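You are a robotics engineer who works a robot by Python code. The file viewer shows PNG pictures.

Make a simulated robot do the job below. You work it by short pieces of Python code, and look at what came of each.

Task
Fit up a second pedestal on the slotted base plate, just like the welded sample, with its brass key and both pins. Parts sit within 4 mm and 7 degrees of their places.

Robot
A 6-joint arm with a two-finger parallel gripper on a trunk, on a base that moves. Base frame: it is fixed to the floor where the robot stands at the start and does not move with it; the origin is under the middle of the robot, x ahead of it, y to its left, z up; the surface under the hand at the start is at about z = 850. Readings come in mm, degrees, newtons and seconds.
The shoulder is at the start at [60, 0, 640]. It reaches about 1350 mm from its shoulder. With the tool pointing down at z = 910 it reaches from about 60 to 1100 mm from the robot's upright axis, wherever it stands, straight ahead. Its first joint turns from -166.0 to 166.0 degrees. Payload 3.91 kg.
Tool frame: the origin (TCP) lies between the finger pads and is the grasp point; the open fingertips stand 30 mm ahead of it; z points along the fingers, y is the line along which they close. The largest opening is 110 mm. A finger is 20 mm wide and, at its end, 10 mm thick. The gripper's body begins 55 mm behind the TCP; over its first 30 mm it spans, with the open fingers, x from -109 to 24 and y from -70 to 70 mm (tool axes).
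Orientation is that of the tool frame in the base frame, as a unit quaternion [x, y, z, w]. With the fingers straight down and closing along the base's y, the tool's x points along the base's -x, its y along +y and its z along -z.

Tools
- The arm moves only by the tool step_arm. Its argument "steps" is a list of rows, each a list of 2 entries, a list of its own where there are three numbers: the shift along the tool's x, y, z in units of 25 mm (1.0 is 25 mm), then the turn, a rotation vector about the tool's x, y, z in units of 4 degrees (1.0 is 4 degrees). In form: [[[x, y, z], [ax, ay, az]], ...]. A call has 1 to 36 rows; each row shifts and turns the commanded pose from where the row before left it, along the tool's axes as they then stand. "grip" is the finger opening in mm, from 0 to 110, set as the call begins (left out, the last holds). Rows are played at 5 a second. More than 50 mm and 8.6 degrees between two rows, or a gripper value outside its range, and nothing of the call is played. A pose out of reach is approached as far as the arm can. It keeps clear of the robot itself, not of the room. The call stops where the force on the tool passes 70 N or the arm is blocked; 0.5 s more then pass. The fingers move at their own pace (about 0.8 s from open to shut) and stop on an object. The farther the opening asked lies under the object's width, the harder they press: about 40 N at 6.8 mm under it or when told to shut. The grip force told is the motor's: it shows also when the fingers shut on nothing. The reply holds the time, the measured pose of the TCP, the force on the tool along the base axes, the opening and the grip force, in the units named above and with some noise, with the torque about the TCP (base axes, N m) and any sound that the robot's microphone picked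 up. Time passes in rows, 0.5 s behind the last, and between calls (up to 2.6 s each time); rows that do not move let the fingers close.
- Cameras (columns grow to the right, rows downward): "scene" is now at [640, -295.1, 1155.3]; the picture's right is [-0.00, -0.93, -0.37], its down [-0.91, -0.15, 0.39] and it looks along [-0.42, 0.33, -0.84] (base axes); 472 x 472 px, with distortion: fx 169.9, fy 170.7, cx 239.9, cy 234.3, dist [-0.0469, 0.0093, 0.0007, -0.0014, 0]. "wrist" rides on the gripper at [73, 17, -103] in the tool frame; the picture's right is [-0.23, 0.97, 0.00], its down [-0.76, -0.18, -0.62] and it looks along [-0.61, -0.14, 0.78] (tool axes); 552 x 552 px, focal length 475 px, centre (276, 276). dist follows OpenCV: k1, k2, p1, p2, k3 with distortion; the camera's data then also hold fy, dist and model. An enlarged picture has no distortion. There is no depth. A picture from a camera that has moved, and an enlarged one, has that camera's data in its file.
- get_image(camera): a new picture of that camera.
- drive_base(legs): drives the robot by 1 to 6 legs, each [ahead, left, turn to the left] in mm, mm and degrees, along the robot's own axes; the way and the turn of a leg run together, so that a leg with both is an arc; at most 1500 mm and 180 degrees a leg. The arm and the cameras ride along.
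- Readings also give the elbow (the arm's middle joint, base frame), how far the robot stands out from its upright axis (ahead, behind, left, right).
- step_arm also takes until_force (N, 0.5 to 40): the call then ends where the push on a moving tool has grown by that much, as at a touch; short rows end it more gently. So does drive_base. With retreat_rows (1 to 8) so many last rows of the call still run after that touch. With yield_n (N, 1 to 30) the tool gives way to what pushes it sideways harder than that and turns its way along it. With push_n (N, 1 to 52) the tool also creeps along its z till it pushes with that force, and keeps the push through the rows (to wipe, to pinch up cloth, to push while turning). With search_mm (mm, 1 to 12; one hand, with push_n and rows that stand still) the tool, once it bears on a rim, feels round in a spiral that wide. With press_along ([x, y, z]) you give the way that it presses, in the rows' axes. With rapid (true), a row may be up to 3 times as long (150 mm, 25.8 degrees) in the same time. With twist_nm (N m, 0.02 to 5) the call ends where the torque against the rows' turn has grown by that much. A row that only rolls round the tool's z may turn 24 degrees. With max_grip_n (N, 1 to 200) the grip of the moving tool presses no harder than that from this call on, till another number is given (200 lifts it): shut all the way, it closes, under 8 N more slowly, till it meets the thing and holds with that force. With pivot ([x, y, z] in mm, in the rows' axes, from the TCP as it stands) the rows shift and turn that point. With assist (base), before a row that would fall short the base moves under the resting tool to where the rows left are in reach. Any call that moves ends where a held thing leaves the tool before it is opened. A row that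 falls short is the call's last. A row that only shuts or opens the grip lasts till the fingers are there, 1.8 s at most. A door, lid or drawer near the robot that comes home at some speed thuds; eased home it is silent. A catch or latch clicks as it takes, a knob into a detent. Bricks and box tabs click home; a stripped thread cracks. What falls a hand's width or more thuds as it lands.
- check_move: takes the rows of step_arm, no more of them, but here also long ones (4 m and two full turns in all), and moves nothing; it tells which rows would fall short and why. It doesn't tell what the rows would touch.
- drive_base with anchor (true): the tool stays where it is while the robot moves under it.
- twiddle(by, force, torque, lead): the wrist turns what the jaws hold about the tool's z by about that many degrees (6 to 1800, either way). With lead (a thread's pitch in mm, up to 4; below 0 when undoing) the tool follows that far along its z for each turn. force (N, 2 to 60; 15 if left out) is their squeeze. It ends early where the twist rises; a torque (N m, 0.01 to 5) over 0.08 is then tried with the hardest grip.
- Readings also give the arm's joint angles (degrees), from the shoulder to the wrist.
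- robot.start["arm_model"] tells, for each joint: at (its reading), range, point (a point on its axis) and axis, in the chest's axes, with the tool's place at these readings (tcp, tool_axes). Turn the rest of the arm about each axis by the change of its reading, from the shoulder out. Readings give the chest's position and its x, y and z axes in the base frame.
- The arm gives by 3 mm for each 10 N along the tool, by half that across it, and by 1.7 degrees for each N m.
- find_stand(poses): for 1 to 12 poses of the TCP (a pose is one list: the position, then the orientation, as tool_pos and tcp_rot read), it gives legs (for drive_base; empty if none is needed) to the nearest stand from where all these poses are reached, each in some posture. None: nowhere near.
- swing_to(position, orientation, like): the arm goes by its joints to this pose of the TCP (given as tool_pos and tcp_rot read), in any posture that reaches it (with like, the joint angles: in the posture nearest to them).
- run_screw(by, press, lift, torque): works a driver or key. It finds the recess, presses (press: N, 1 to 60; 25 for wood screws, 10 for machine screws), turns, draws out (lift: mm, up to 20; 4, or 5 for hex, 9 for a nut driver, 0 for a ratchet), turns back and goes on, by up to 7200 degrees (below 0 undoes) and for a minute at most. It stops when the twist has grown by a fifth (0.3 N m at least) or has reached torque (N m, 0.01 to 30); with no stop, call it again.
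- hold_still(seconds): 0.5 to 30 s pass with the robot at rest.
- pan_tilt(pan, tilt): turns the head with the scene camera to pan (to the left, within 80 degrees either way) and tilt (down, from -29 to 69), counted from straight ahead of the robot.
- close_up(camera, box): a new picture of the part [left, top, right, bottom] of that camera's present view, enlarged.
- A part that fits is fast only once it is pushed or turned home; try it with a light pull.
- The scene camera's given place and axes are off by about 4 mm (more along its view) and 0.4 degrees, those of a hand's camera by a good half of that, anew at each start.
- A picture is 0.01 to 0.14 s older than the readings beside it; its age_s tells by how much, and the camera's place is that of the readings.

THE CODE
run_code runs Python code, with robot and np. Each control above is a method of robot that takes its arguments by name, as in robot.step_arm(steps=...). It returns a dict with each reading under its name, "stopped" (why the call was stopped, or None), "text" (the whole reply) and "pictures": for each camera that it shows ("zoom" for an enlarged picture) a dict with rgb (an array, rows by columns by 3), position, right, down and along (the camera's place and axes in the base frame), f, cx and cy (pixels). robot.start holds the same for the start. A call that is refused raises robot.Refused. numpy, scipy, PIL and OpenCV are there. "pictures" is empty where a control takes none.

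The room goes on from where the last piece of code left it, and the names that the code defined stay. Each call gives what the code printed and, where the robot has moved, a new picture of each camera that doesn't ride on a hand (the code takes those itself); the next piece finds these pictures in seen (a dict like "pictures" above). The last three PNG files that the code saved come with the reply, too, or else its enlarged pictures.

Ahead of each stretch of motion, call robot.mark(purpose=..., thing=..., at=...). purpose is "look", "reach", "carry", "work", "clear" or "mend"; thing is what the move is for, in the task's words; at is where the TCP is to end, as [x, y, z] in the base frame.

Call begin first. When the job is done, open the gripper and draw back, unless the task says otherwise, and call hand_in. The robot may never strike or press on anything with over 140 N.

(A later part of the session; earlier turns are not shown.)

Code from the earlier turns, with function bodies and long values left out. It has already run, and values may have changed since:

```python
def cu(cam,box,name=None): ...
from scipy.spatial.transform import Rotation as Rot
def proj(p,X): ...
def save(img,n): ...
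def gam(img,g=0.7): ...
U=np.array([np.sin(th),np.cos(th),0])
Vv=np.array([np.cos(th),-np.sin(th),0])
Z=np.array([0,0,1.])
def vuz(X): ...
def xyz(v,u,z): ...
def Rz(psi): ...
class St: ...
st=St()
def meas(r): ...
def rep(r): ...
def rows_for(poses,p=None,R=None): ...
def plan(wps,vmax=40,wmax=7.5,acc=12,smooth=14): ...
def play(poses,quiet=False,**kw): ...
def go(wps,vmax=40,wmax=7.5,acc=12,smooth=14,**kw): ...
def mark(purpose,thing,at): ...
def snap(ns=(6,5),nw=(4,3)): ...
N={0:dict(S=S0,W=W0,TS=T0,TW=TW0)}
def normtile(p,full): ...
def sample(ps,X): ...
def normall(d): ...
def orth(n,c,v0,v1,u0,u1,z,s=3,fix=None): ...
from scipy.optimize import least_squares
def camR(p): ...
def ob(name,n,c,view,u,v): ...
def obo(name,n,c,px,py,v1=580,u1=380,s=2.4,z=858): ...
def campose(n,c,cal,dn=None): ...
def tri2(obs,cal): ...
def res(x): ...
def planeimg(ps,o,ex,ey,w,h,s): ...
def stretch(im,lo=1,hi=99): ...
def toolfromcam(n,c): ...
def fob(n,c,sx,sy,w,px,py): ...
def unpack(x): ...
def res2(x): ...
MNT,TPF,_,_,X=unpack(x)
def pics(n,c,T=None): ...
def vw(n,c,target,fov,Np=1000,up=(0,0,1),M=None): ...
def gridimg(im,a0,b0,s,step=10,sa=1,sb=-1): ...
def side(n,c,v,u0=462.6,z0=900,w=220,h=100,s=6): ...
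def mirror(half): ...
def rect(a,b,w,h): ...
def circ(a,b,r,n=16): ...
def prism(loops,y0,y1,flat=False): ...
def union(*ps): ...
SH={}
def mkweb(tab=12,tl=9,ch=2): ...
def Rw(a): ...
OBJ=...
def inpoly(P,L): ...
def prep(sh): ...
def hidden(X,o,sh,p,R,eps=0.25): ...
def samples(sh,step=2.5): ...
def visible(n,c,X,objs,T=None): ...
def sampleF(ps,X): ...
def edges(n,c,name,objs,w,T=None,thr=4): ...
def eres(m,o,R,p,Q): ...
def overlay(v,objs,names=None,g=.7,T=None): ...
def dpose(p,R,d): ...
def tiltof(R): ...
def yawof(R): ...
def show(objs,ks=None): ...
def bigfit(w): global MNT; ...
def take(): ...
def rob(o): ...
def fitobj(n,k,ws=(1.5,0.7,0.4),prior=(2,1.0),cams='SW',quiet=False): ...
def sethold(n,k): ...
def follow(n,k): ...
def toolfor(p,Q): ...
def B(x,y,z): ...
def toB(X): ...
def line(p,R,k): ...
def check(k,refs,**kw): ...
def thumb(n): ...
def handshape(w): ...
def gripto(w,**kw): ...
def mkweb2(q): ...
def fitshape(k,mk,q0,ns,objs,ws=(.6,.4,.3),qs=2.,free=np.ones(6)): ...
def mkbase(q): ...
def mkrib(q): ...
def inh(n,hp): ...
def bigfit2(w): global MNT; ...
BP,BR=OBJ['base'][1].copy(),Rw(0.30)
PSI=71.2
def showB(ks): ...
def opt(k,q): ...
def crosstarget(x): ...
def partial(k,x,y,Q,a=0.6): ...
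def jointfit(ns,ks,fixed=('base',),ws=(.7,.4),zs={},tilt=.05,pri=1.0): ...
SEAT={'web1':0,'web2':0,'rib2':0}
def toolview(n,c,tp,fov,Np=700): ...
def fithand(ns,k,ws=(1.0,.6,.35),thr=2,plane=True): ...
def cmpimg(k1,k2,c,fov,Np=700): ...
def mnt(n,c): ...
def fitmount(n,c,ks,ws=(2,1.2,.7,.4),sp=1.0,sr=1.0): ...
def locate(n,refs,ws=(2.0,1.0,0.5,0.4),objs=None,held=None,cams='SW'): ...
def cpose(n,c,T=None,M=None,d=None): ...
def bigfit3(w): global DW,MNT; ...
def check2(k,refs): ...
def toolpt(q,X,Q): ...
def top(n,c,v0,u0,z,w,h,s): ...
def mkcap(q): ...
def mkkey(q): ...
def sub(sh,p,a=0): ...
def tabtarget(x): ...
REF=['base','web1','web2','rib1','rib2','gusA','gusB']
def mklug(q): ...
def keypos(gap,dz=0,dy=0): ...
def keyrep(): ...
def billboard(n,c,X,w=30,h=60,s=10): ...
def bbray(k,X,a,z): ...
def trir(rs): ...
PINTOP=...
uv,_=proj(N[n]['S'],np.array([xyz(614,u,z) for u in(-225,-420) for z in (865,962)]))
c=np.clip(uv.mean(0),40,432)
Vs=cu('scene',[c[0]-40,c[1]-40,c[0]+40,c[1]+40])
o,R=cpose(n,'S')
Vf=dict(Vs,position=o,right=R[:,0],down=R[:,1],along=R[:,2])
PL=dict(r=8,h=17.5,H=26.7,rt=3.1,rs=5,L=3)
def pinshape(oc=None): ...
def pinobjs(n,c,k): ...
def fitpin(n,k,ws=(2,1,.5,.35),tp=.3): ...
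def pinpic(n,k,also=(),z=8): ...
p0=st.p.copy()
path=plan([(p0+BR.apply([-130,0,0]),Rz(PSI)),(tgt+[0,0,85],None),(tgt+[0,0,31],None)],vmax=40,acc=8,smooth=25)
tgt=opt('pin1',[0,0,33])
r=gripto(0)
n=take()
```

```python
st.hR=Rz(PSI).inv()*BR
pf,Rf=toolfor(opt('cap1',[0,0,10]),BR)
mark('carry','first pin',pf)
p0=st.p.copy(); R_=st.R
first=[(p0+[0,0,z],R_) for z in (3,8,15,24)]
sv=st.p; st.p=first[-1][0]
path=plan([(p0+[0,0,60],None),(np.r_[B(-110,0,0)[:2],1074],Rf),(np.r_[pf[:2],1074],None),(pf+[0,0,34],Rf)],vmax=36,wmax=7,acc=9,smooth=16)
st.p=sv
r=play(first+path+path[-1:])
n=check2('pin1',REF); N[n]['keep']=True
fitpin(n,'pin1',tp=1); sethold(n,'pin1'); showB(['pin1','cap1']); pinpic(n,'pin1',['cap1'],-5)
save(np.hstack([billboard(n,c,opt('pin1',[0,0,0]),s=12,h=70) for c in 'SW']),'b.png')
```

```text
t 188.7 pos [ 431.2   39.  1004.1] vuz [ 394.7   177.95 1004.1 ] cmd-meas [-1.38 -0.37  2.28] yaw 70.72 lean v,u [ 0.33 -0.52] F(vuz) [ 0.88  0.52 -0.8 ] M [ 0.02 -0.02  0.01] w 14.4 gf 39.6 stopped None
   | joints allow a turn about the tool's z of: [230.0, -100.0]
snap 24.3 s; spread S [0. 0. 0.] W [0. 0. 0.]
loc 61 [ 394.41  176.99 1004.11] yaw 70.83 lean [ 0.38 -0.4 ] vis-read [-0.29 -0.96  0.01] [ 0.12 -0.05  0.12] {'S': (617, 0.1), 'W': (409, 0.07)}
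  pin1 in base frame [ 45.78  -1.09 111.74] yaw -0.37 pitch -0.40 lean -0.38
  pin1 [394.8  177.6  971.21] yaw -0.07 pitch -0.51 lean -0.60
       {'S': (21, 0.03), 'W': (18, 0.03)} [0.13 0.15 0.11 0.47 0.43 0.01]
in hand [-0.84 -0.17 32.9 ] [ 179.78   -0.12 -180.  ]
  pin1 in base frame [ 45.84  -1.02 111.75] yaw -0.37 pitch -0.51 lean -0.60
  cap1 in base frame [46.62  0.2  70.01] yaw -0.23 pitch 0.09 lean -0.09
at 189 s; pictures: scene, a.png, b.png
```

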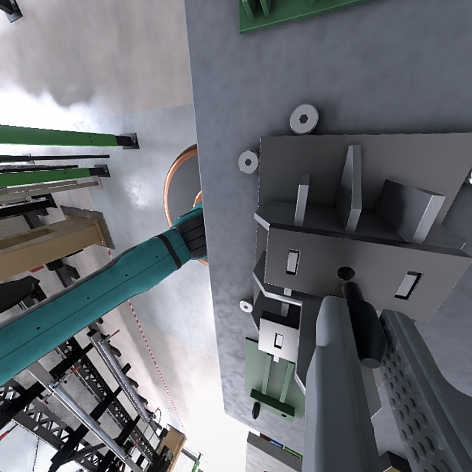

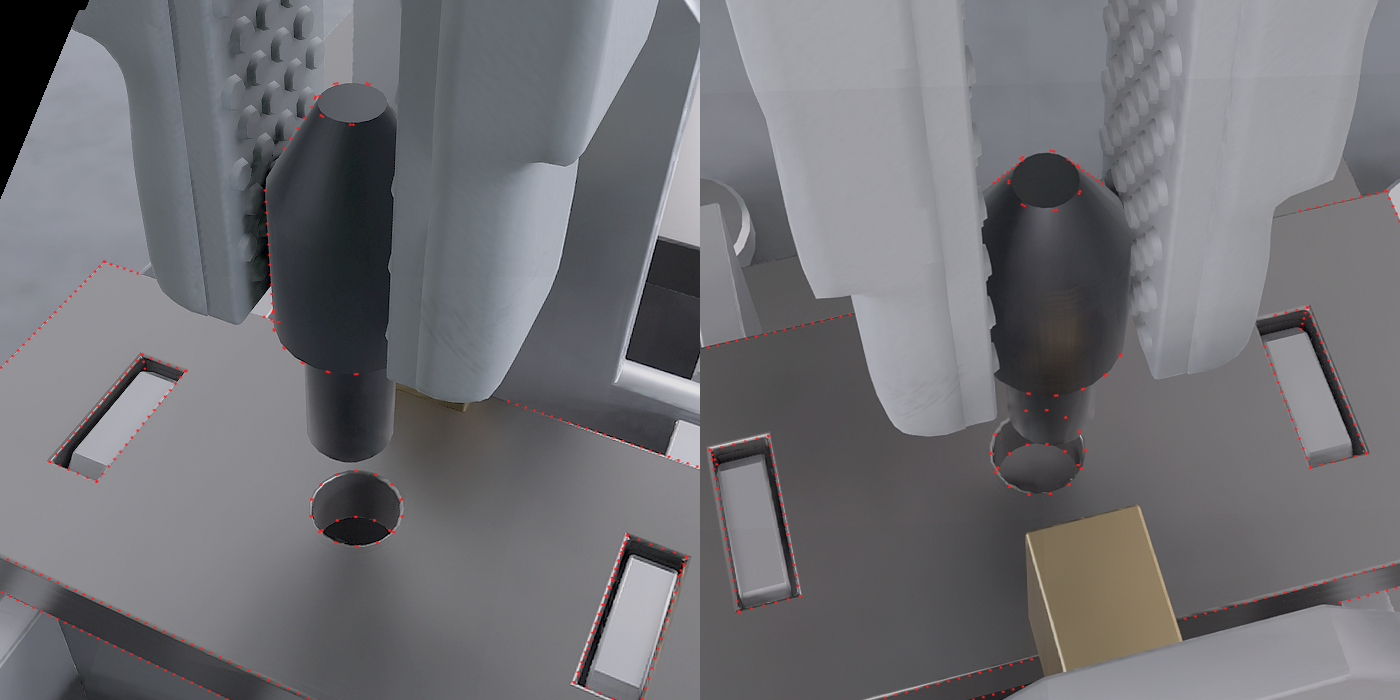

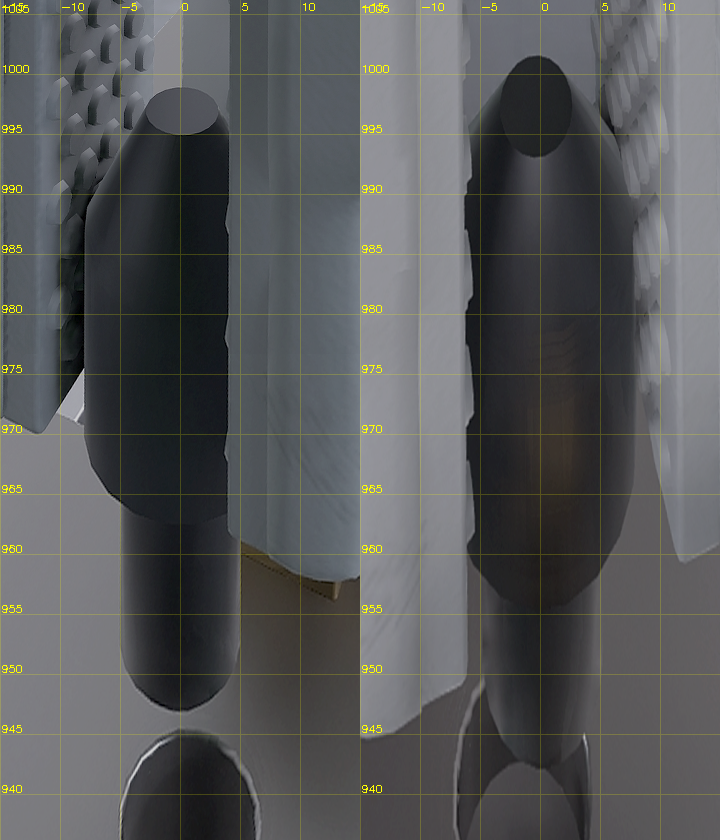

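```python
PL['L']=17.5; SH['pin']=pinshape()
fitpin(n,'pin1',ws=(.6,.35),tp=1); sethold(n,'pin1')
TIP=[0,0,-19]
def pinerr(k,cap): 
    e=toB(opt(k,TIP))-toB(opt(cap,[0,0,10])); print('   tip vs hole',e); return e
def pinstep(k,cap,zs,a):
    e=pinerr(k,cap); Q=Rot.from_rotvec((BR*OBJ[k][2].inv()).as_rotvec()*[a,a,0]*.7)*OBJ[k][2]
    return [toolpt(TIP,opt(cap,[0,0,10])+BR.apply([e[0]*(1-a),e[1]*(1-a),z]),Q) for z in zs]
p,R=pinstep('pin1','cap1',[4],.8)[0]
r=play(line(p,R,3)+[(p,R)],until_force=5)
n=check2('pin1',REF); e=pinerr('pin1','cap1')
if np.hypot(*e[:2])<1.0:
    r=play(pinstep('pin1','cap1',[2.5,1,-.5,-2.5,-6,-10,-13.5,-16,-18,-19.3,-20.3],.6),until_force=5)
    n=check2('pin1',REF); fitpin(n,'pin1',ws=(1,.5,.35),tp=1); pinerr('pin1','cap1'); showB(['pin1'])
pinpic(n,'pin1',['cap1'],3)
```

```text
pin1 [394.79 177.56 971.2 ] yaw -0.07 pitch -0.65 lean -0.57
       {'S': (27, 0.04), 'W': (21, 0.03)} [0.07 0.12 0.11 0.4  0.26 0.01]
in hand [-0.8  -0.16 32.91] [179.81  -0.25 180.  ]
   tip vs hole [-1.03 -1.42 12.74]
t 189.8 pos [431.5  39.9 994.9] vuz [394.69 178.9  994.9 ] cmd-meas [-1.13 -1.42  0.47] yaw 70.78 lean v,u [0.32 0.05] F(vuz) [-0.12 -0.25 -0.3 ] M [ 0.01 -0.01 -0.07] w 14.4 gf 39.8 stopped None
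   | joints allow a turn about the tool's z of: [230.0, -100.0]
snap 25.3 s; spread S [0. 0. 0.] W [0. 0. 0.]
loc 62 [393.7  177.92 995.71] yaw 70.83 lean [0.37 0.09] vis-read [-0.99 -0.98  0.81] [ 0.03 -0.05  0.05] {'S': (569, 0.1), 'W': (400, 0.07)}
  pin1 in base frame [ 47.01  -0.3  103.35] yaw -0.37 pitch -0.17 lean -0.56
   tip vs hole [ 0.35 -0.71  4.34]
   tip vs hole [ 0.35 -0.71  4.34]
t 192.2 pos [429.3  40.  974.5] vuz [392.58 178.27 974.5 ] cmd-meas [ 0.91 -0.63 -3.43] yaw 70.88 lean v,u [-0.23 -0.12] F(vuz) [-0.65 -1.18  3.2 ] M [-0.03  0.02  0.02] w 14.4 gf 40.1 stopped None
   | joints allow a turn about the tool's z of: [230.0, -100.0]
snap 24.9 s; spread S [0. 0. 0.] W [0. 0. 0.]
loc 63 [393.01 177.4  972.59] yaw 70.81 lean [-0.19  0.06] vis-read [ 0.43 -0.87 -1.91] [ 0.18 -0.04 -0.06] {'S': (473, 0.11), 'W': (383, 0.08)}
  pin1 in base frame [46.49  0.71 80.23] yaw -0.39 pitch -0.19 lean 0.00
  pin1 [393.11 178.21 939.68] yaw -0.09 pitch -0.15 lean -0.09
       {'S': (21, 0.05), 'W': (16, 0.07)} [0.16 0.2  0.12 0.55 0.48 0.01]
   tip vs hole [ -0.2    0.42 -18.78]
  pin1 in base frame [46.46  0.67 80.23] yaw -0.39 pitch -0.15 lean -0.09
at 192 s; pictures: scene, a.png
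```

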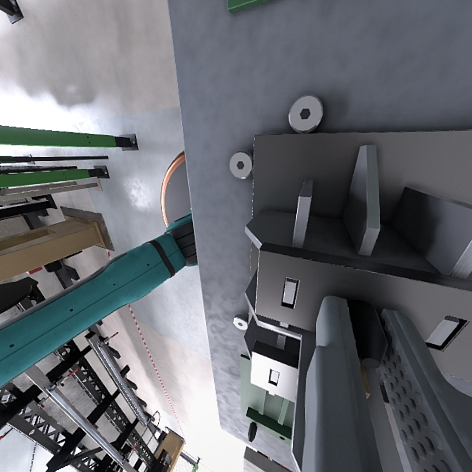

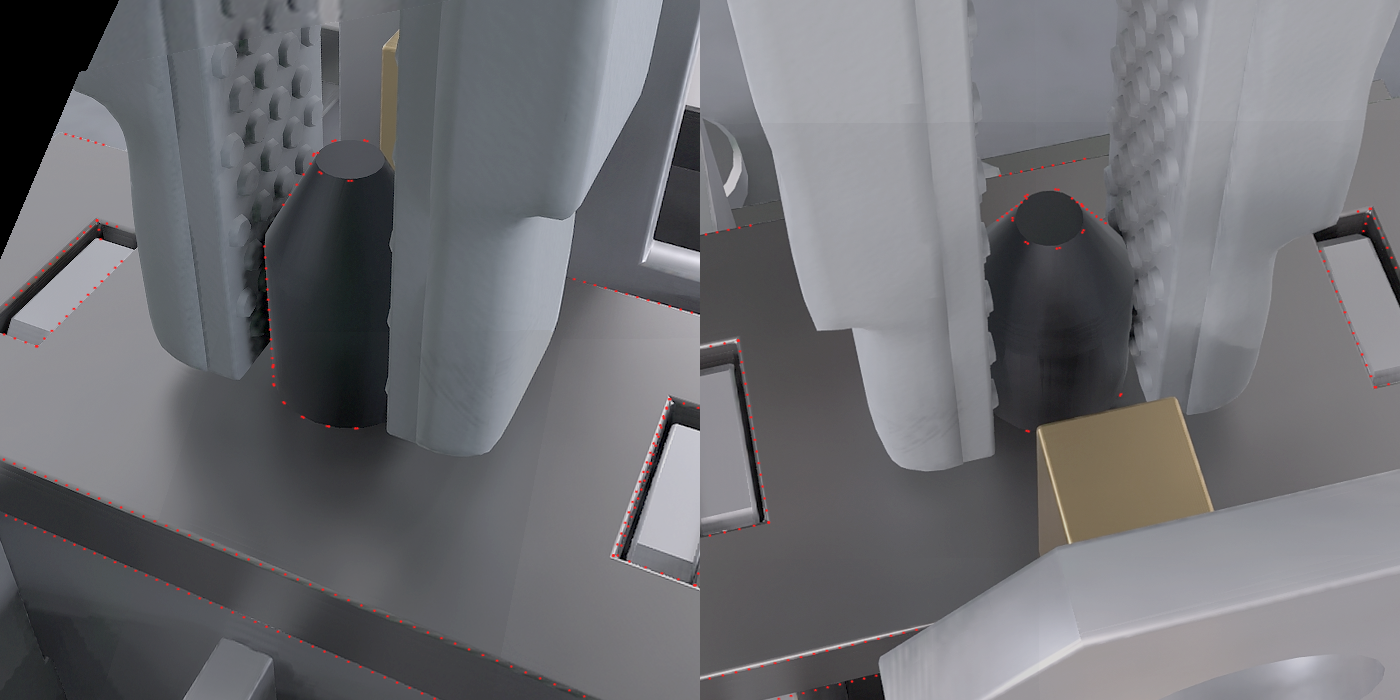

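```python
mark('clear','first pin',st.p+[0,0,76])
r=gripto(38)
p0=st.p.copy(); tgt=opt('pin2',[0,0,33])
mark('reach','second pin',tgt)
path=plan([(np.r_[p0[:2],1052],None),(np.r_[B(-100,10,0)[:2],1050],Rz(PSI)),(tgt+[0,0,85],None),(tgt+[0,0,31],None)],vmax=40,acc=8,smooth=16)
r=play(path+path[-1:])
PL['L']=3; SH['pin']=pinshape()
n=take(); st.p,st.R=TPF[n]
fitpin(n,'pin2'); pinpic(n,'pin2')
```

```text
t 193.3 pos [429.6  40.1 974.4] vuz [392.83 178.47 974.4 ] cmd-meas [ 0.18 -1.06 -1.81] yaw 70.88 lean v,u [-0.32 -0.05] F(vuz) [-1.05  0.59 -0.5 ] M [ 0.01 -0.03  0.02] w 38.3 gf 0.1 stopped None
   | mean force: [-0.22, -0.24, 0.0]
   | joints allow a turn about the tool's z of: [230.0, -100.0]
t 197.8 pos [ 230.8 -356.   935.9] vuz [ 334.58 -260.88  935.9 ] cmd-meas [ 0.33 -1.47  2.41] yaw 71.45 lean v,u [ 0.09 -0.07] F(vuz) [-0.82 -0.07 -0.2 ] M [-0.03 -0.02 -0.03] w 38.3 gf 0.0 stopped None
   | joints allow a turn about the tool's z of: [300.0, -30.0]
snap 25.4 s; spread S [0. 0. 0.] W [0. 0. 0.]
  pin2 [ 335.04 -261.94  874.36] yaw 0.30 pitch -0.11 lean 0.02
       {'S': (36, 0.05), 'W': (30, 0.03)} [0.07 0.1  0.14 0.25 0.23 0.01]
at 198 s; pictures: scene, a.png
```

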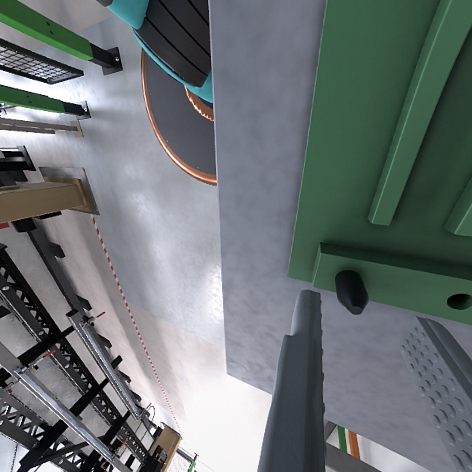

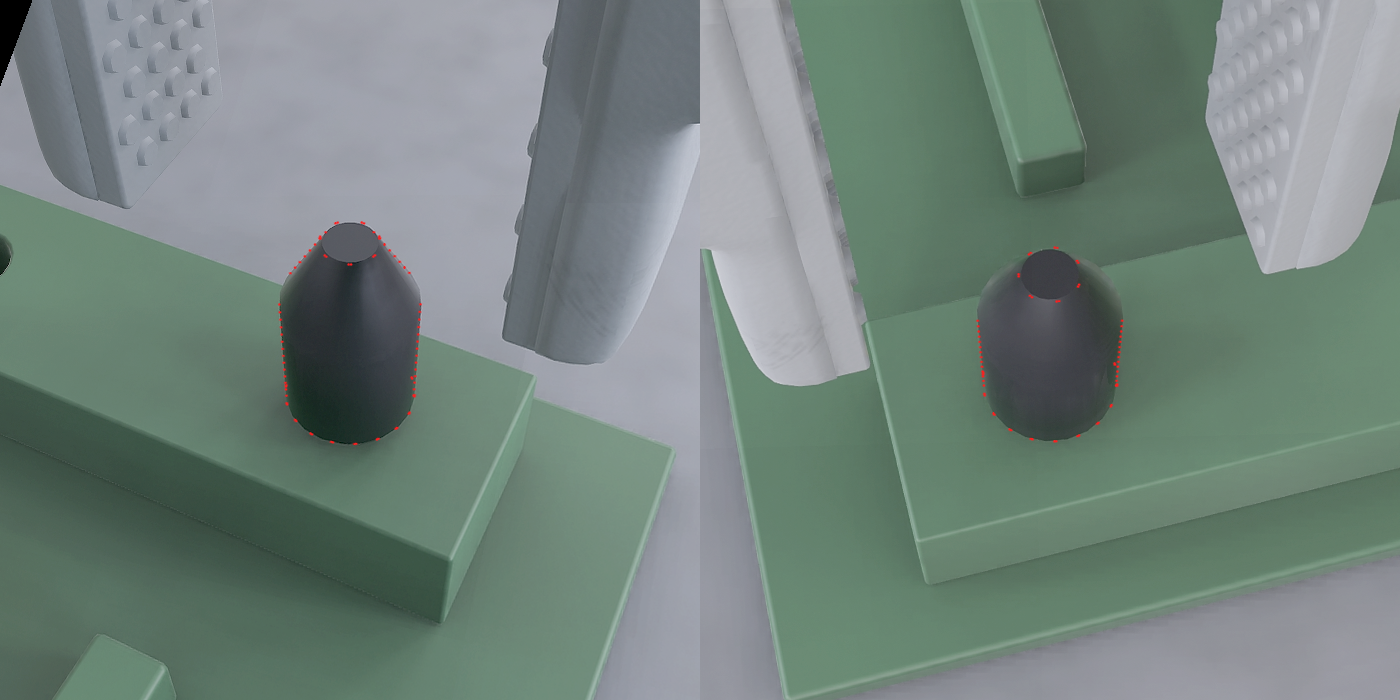

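```python
tgt=opt('pin2',[0,0,33])
r=go([(tgt+[0,0,14],Rz(PSI)),(tgt,None)],vmax=9,acc=4,smooth=6,until_force=6)
assert not r['stopped']
r=gripto(0)
assert 12<r['width']<18
n=take(); st.p,st.R=TPF[n]; fitpin(n,'pin2',tp=1); sethold(n,'pin2')
assert abs(st.hp[0])<3 and 31<st.hp[2]<37
st.hR=Rz(PSI).inv()*BR
pf,Rf=toolfor(opt('cap2',[0,0,10]),BR)
mark('carry','second pin',pf)
p0=st.p.copy(); R_=st.R
first=[(p0+[0,0,z],R_) for z in (3,8,15,24)]
sv=st.p; st.p=first[-1][0]
path=plan([(p0+[0,0,60],None),(np.r_[B(-135,10,0)[:2],1024],Rf),(np.r_[pf[:2],1024],None),(pf+[0,0,34],Rf)],vmax=36,wmax=7,acc=8,smooth=14)
st.p=sv
r=play(first+path+path[-1:])
PL['L']=17.5; SH['pin']=pinshape()
n=check2('pin2',REF); N[n]['keep']=True
jointfit([n],['cap2','lug','key'],fixed=('base','web1','web2'),zs=SEAT,ws=(.7,.4),tilt=.3); follow(n,'pin2')
fitpin(n,'pin2',ws=(1,.5,.35),tp=1); sethold(n,'pin2'); pinerr('pin2','cap2'); pinpic(n,'pin2',['cap2'],-5)
```

```text
t 199.5 pos [ 230.2 -358.3  908.1] vuz [ 334.77 -263.25  908.1 ] cmd-meas [ 0.28  1.37 -0.74] yaw 70.78 lean v,u [0. 0.] F(vuz) [-0.12 -0.57 -0.2 ] M [ 0.04 -0.03  0.  ] w 38.3 gf 0.0 stopped None
   | joints allow a turn about the tool's z of: [300.0, -30.0]
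t 200.1 pos [ 230.3 -358.4  908.1] vuz [ 334.9  -263.31  908.1 ] cmd-meas [ 0.16  1.43 -0.74] yaw 70.78 lean v,u [-0.09  0.07] F(vuz) [-0.16  0.16 -0.3 ] M [0.02 0.02 0.01] w 14.6 gf 39.3 stopped None
   | mean force: [-0.2, 0.07, -0.02]
   | joints allow a turn about the tool's z of: [300.0, -30.0]
snap 24.2 s; spread S [0. 0. 0.] W [0. 0. 0.]
  pin2 [ 335.   -263.    874.99] yaw 0.30 pitch 0.03 lean 0.01
       {'S': (22, 0.04), 'W': (19, 0.04)} [0.12 0.15 0.12 0.47 0.42 0.01]
in hand [-0.28 -0.16 33.11] [179.92  -0.04 179.58]
t 204.5 pos [ 399.2  -45.  1007.1] vuz [ 391.95   88.1  1007.1 ] cmd-meas [ 1.2  -2.75 -0.53] yaw 71.19 lean v,u [-0.37  0.26] F(vuz) [ 0.44  0.26 -0.4 ] M [ 0.   -0.01 -0.02] w 14.5 gf 40.3 stopped None
   | joints allow a turn about the tool's z of: [250.0, -90.0]
snap 25.2 s; spread S [0. 0. 0.] W [0. 0. 0.]
loc 66 [ 392.67   85.77 1007.53] yaw 71.27 lean [-0.27  0.24] vis-read [ 0.72 -2.33  0.43] [-0.02 -0.11  0.08] {'S': (583, 0.09), 'W': (522, 0.1)}
  pin2 in base frame [-45.55   1.59 114.96] yaw 0.07 pitch 0.25 lean 0.26
  cap2 in base frame [-46.02   0.95  70.01] yaw 0.15 pitch 0.13 lean 0.06
   lug in base frame [ 0.05  0.24 -0.  ] yaw -90.33 pitch 0.10 lean 0.22
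   key in base frame [ 2.64  0.86 80.1 ] yaw 179.64 pitch 0.14 lean 0.01
   counts {'cap2': 226, 'lug': 215, 'key': 59, 'base': 56, 'web1': 105, 'web2': 155}
  pin2 [392.72  86.24 974.45] yaw 0.40 pitch 0.12 lean 0.23
       {'S': (26, 0.04), 'W': (23, 0.03)} [0.07 0.12 0.12 0.38 0.27 0.01]
in hand [-0.26 -0.16 33.08] [ 179.92   -0.07 -180.  ]
   tip vs hole [ 0.59  0.68 15.99]
at 204 s; pictures: scene, a.png
```

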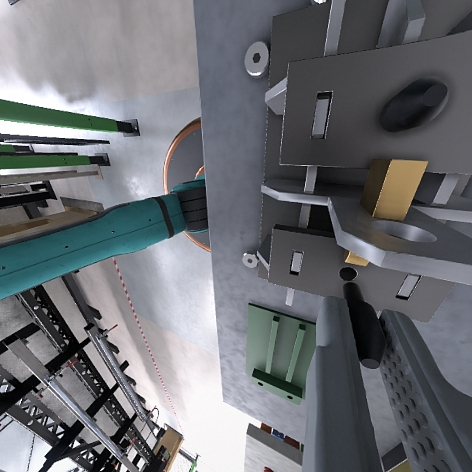

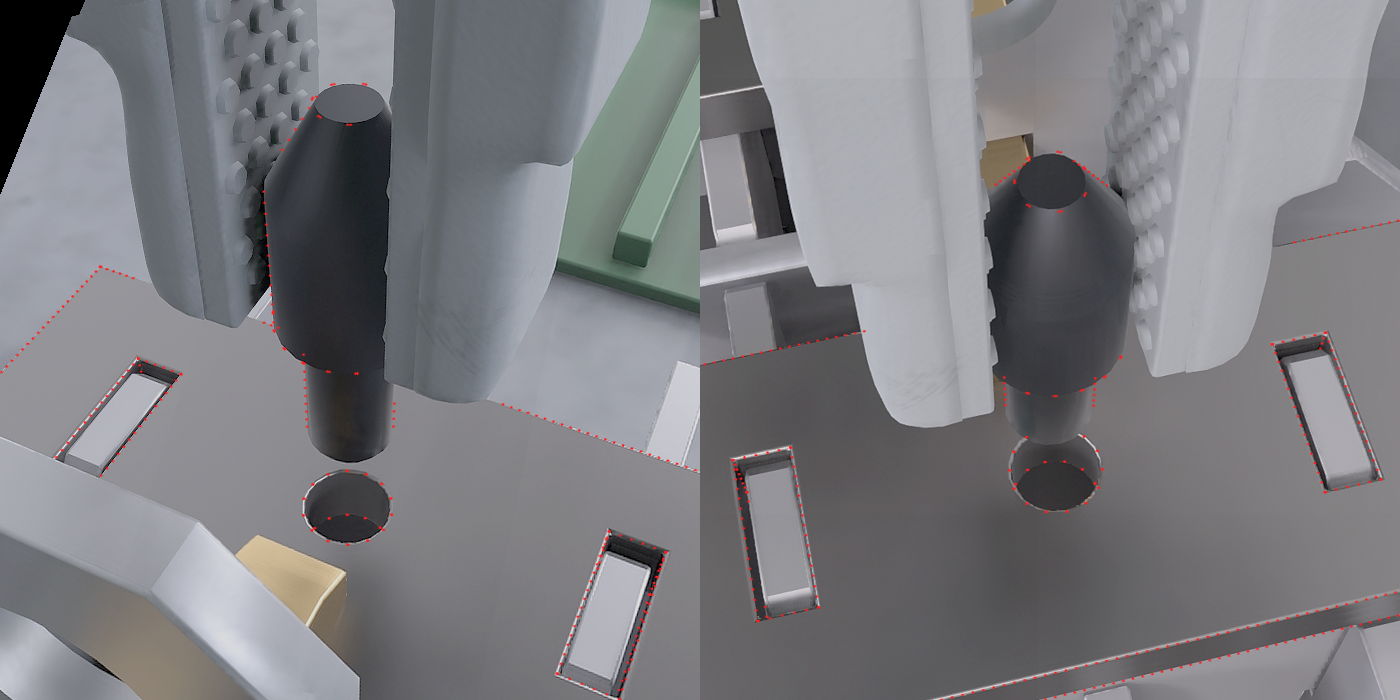

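```python
p,R=pinstep('pin2','cap2',[4],.7)[0]
r=play(line(p,R,3)+[(p,R)],until_force=5)
n=check2('pin2',REF); e=pinerr('pin2','cap2')
if np.hypot(*e[:2])<1.0 and not r['stopped']:
    r=play(pinstep('pin2','cap2',[2.5,1,-.5,-2.5,-6,-10,-13.5,-16,-18,-19.3,-20.3],.6),until_force=5)
    n=check2('pin2',REF); fitpin(n,'pin2',ws=(1,.5,.35),tp=1); pinerr('pin2','cap2'); showB(['pin2'])
pinpic(n,'pin2',['cap2'],3)
```

```text
tip vs hole [ 0.59  0.68 15.99]
t 205.6 pos [400.7 -47.1 994.9] vuz [394.05  86.61 994.9 ] cmd-meas [-0.94 -1.09  0.64] yaw 71.20 lean v,u [0.07 0.09] F(vuz) [ 0.29 -0.22 -0.4 ] M [-0.02  0.03  0.03] w 14.5 gf 39.8 stopped None
   | joints allow a turn about the tool's z of: [250.0, -90.0]
snap 26.8 s; spread S [0. 0. 0.] W [0. 0. 0.]
loc 67 [393.09  85.66 994.86] yaw 71.24 lean [0.05 0.15] vis-read [-0.96 -0.95 -0.04] [0.05 0.02 0.05] {'S': (508, 0.09), 'W': (497, 0.09)}
  pin2 in base frame [-45.74   0.98 102.33] yaw 0.04 pitch 0.08 lean -0.13
   tip vs hole [0.33 0.   3.32]
   tip vs hole [0.33 0.   3.32]
t 208.7 pos [398.6 -47.4 973.4] vuz [392.17  85.64 973.4 ] cmd-meas [ 0.97 -0.15 -2.16] yaw 71.29 lean v,u [0.23 0.12] F(vuz) [ 0.64 -0.31 -0.3 ] M [-0.02 -0.03  0.05] w 14.5 gf 39.9 stopped stopped in row 11: the force on the tool changed by as much as was asked; the commanded pose now lies on the row's line, as far along as the tool got
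   | joints allow a turn about the tool's z of: [250.0, -90.0]
   | stopped in row 11: the force on the tool changed by as much as was asked; the commanded pose now lies on the row's line, as far along as the tool got
snap 26.4 s; spread S [0. 0. 0.] W [0. 0. 0.]
loc 68 [392.52  84.94 972.81] yaw 71.29 lean [0.25 0.16] vis-read [ 0.35 -0.7  -0.59] [ 0.04 -0.03  0.  ] {'S': (383, 0.11), 'W': (466, 0.09)}
  pin2 in base frame [-46.45   1.44  80.28] yaw 0.09 pitch 0.10 lean -0.33
  pin2 [392.8   85.3  939.75] yaw 0.39 pitch 0.12 lean -0.34
       {'S': (9, 0.03), 'W': (16, 0.04)} [0.25 0.23 0.15 0.59 0.63 0.01]
   tip vs hole [ -0.36   0.41 -18.72]
  pin2 in base frame [-46.45   1.46  80.29] yaw 0.09 pitch 0.12 lean -0.34
at 209 s; pictures: scene, a.png
```

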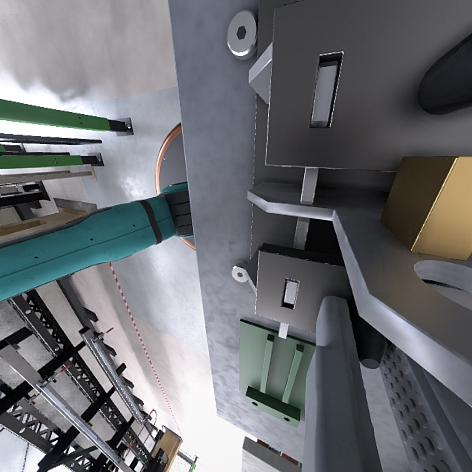

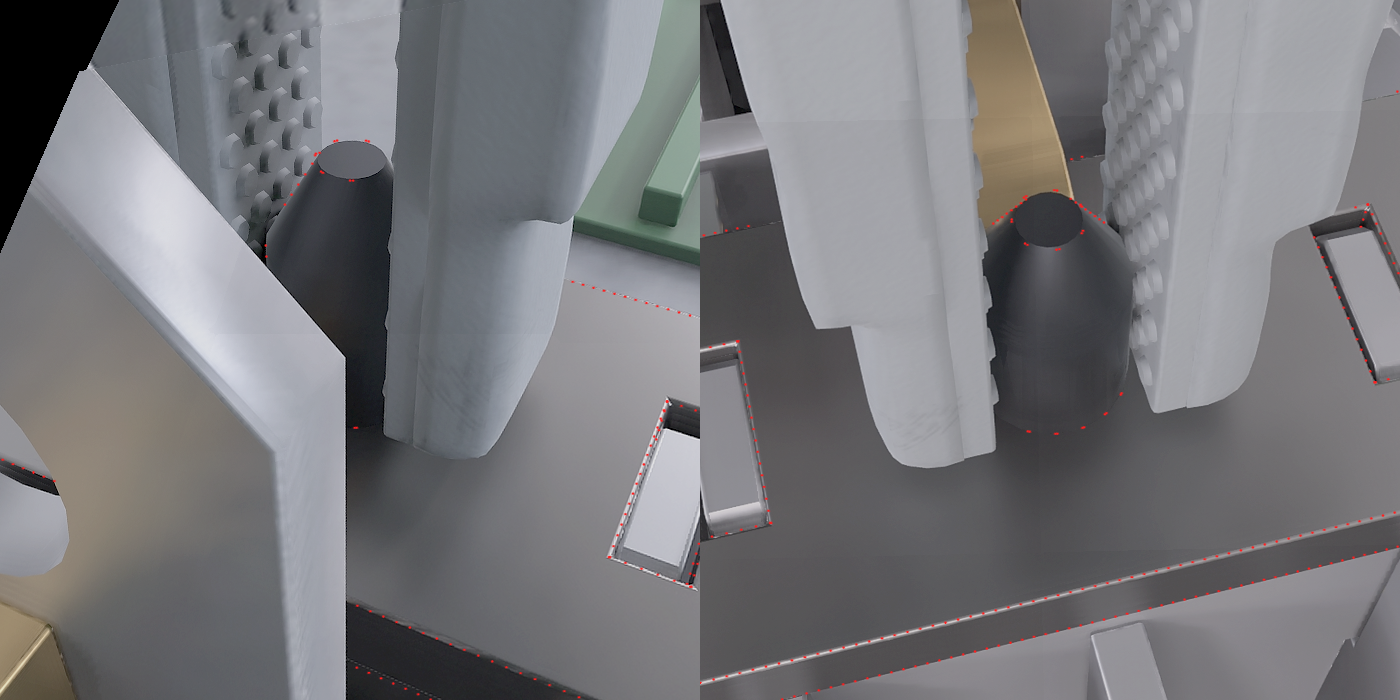

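```python
pe=xyz(380,100,1165)
mark('clear','second pin',pe)
r=gripto(60)
p0=st.p.copy()
r=go([(p0+[0,0,70],None),(pe,Rz(PSI))],vmax=36,acc=8,smooth=16)
n=take(); N[n]['keep']=True; locate(n,REF)
parts=['web1','web2','rib1','rib2','gusA','gusB','cap1','cap2','lug','key']
jointfit([n],parts,fixed=('base',),ws=(1.2,.7,.4),pri=1.5)
for k in ('pin1','pin2'): fitpin(n,k,ws=(1,.5),tp=1)
showB(['pin1','pin2']); keyrep()
vS=vw(n,'S',B(0,0,60),56,1100,up=Vv); vW=vw(n,'W',B(40,0,60),44,1100,up=Vv)
save(gam(vS['rgb']),'a.png'); save(overlay(vW,OBJ),'w.png')
uv,_=proj(N[n]['S'],np.array([xyz(614,u,z) for u in(-225,-420) for z in (865,962)])); print(uv)
c=np.clip(uv.mean(0),55,417); Vs=cu('scene',[c[0]-55,c[1]-55,c[0]+55,c[1]+55])
o,R=cpose(n,'S'); Vf=dict(Vs,position=o,right=R[:,0],down=R[:,1],along=R[:,2])
save(planeimg([Vf],xyz(614,-320,915),-U,-Z,220,110,4),'b.png')
```

```text
t 209.2 pos [398.4 -47.  973.5] vuz [391.85  85.95 973.5 ] cmd-meas [ 0.67 -1.01 -0.69] yaw 71.20 lean v,u [0.23 0.12] F(vuz) [ 0.79 -0.15  0.2 ] M [-0.01 -0.03 -0.02] w 59.9 gf 0.0 stopped None
   | mean force: [0.06, -0.1, -0.35]
   | joints allow a turn about the tool's z of: [250.0, -90.0]
t 211.6 pos [ 393.1  -28.8 1165.1] vuz [ 380.88  101.41 1165.1 ] cmd-meas [-0.88 -1.41 -0.1 ] yaw 71.36 lean v,u [-0.16 -0.03] F(vuz) [-0.    0.32  0.1 ] M [ 0.02 -0.03  0.03] w 59.9 gf 0.1 stopped None
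   | joints allow a turn about the tool's z of: [230.0, -80.0]
snap 26.2 s; spread S [0. 0. 0.] W [0. 0. 0.]
loc 69 [ 380.69   99.51 1165.59] yaw 71.34 lean [-0.19  0.15] vis-read [-0.2  -1.9   0.49] [ 0.18  0.04 -0.01] {'S': (928, 0.13), 'W': (761, 0.12)}
  web1 in base frame [ -0.   -34.64   0.39] yaw -0.02 pitch -0.12 lean -0.18
  web2 in base frame [ 0.34 35.74  0.74] yaw -0.00 pitch -0.23 lean -0.02
  rib1 in base frame [66.51  1.    0.24] yaw -90.28 pitch 0.09 lean -0.08
  rib2 in base frame [-65.89   0.61   0.41] yaw -89.88 pitch 0.32 lean 0.05
  gusA in base frame [-69.3   -0.13   0.15] yaw -179.94 pitch -0.16 lean 0.21
  gusB in base frame [70.24  0.42  0.3 ] yaw 0.15 pitch -0.10 lean -0.04
  cap1 in base frame [46.76  0.3  70.2 ] yaw -0.36 pitch -0.07 lean -0.17
  cap2 in base frame [-45.93   1.05  70.5 ] yaw -0.00 pitch 0.20 lean 0.16
   lug in base frame [0.27 0.34 0.27] yaw -90.40 pitch 0.08 lean 0.00
   key in base frame [ 3.24  0.98 80.55] yaw 179.64 pitch -0.21 lean -0.00
   counts {'web1': 219, 'web2': 246, 'rib1': 82, 'rib2': 68, 'gusA': 43, 'gusB': 63, 'cap1': 195, 'cap2': 185, 'lug': 347, 'key': 98, 'base': 151}
  pin1 [393.08 178.86 939.96] yaw -0.09 pitch -0.25 lean 0.01
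       {'S': (18, 0.04), 'W': (30, 0.09)} [0.17 0.17 0.54 0.49 0.52 0.01]
  pin2 [392.66  85.76 940.52] yaw 0.39 pitch -0.01 lean -0.02
       {'S': (29, 0.04), 'W': (17, 0.08)} [0.12 0.17 0.46 0.49 0.47 0.01]
  pin1 in base frame [47.11  0.7  80.51] yaw -0.39 pitch -0.25 lean 0.01
  pin2 in base frame [-45.98   1.61  81.07] yaw 0.09 pitch -0.01 lean -0.02
key vs hole: tip [33.04 -0.51 -0.5 ] head [-2.96 -0.54 -0.37] rot [-0.08  0.21  0.05]
[[403.26 351.98]
 [427.91 405.62]
 [372.62 393.86]
 [385.22 444.49]]
at 212 s; pictures: scene, a.png, w.png, b.png
```

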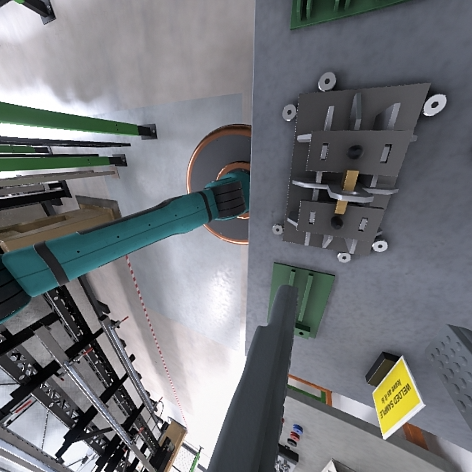

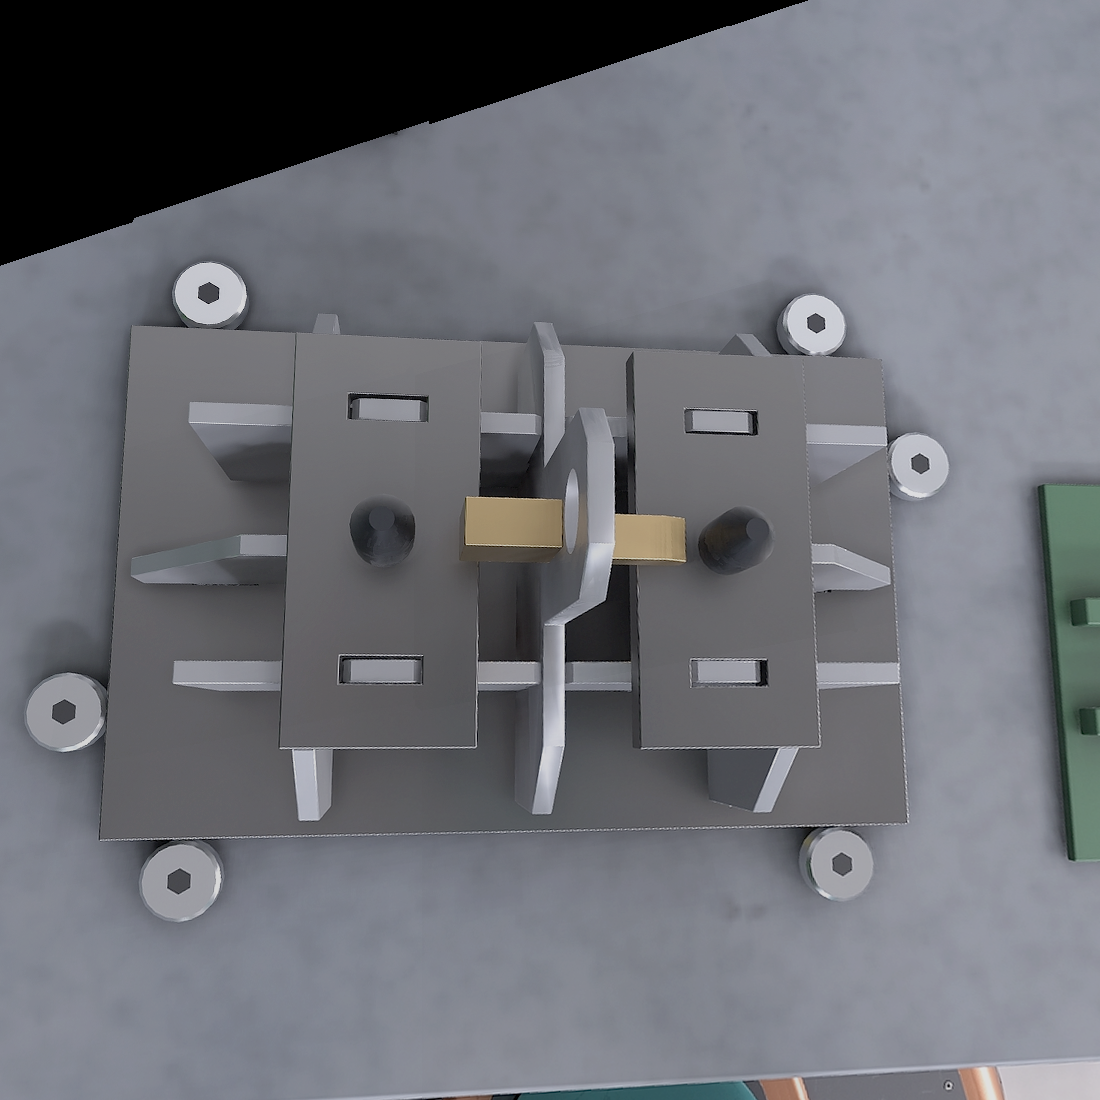

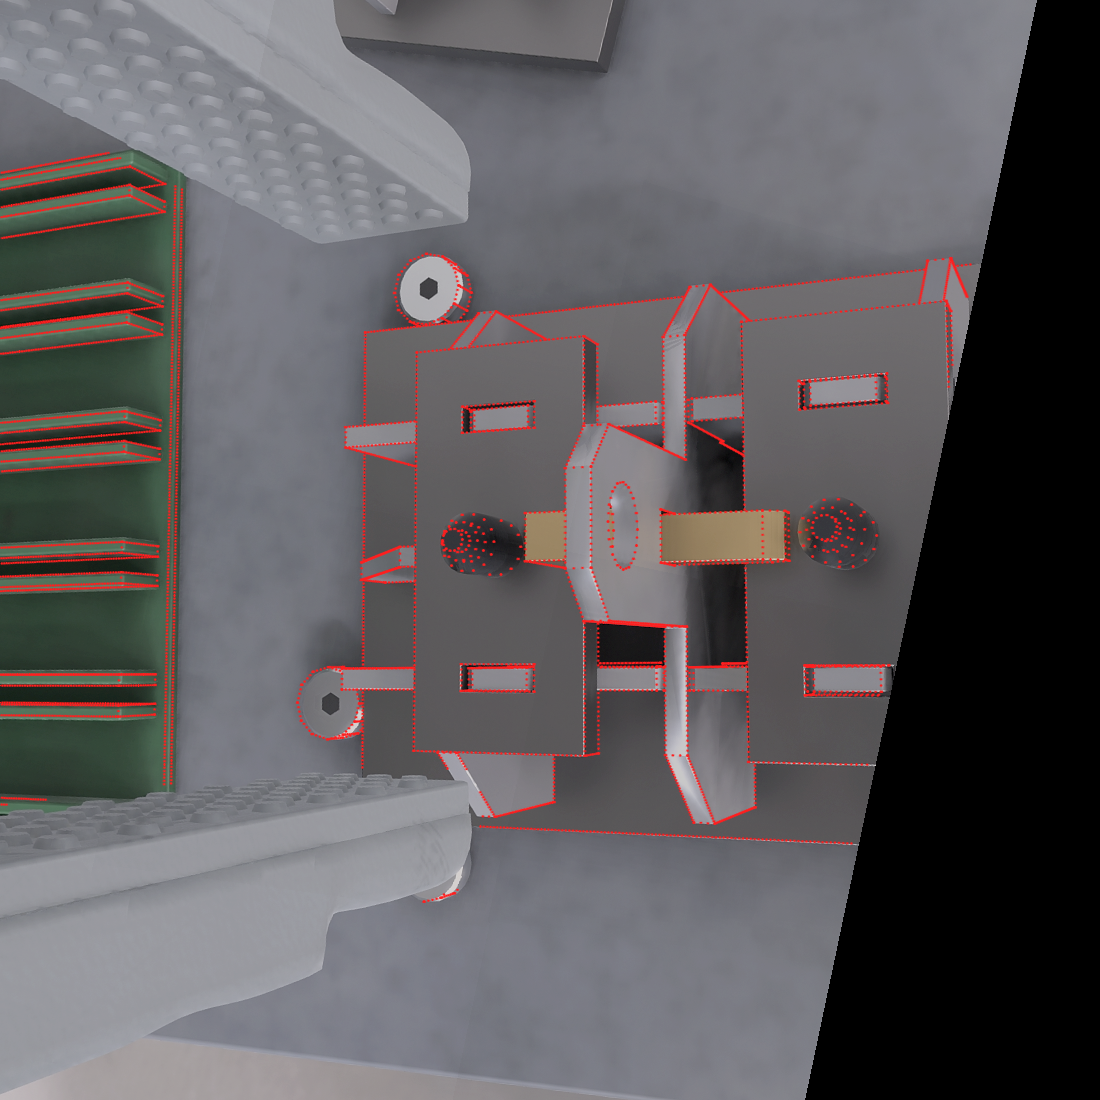

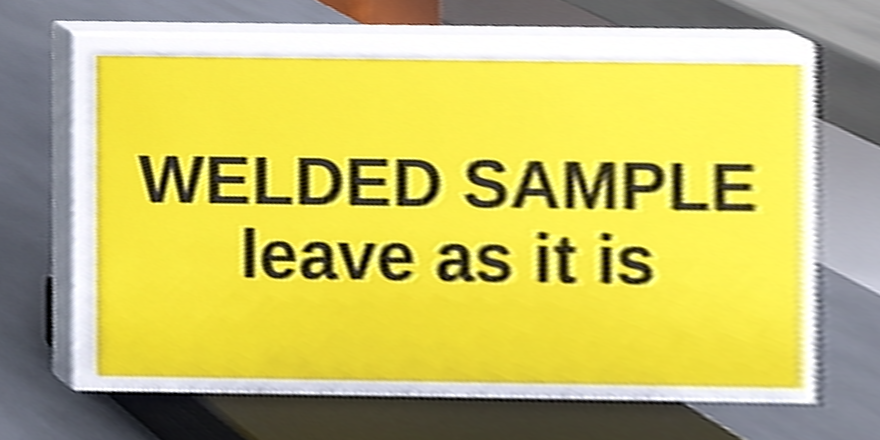

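Request:
hand_in()

```text
Handed in.
```

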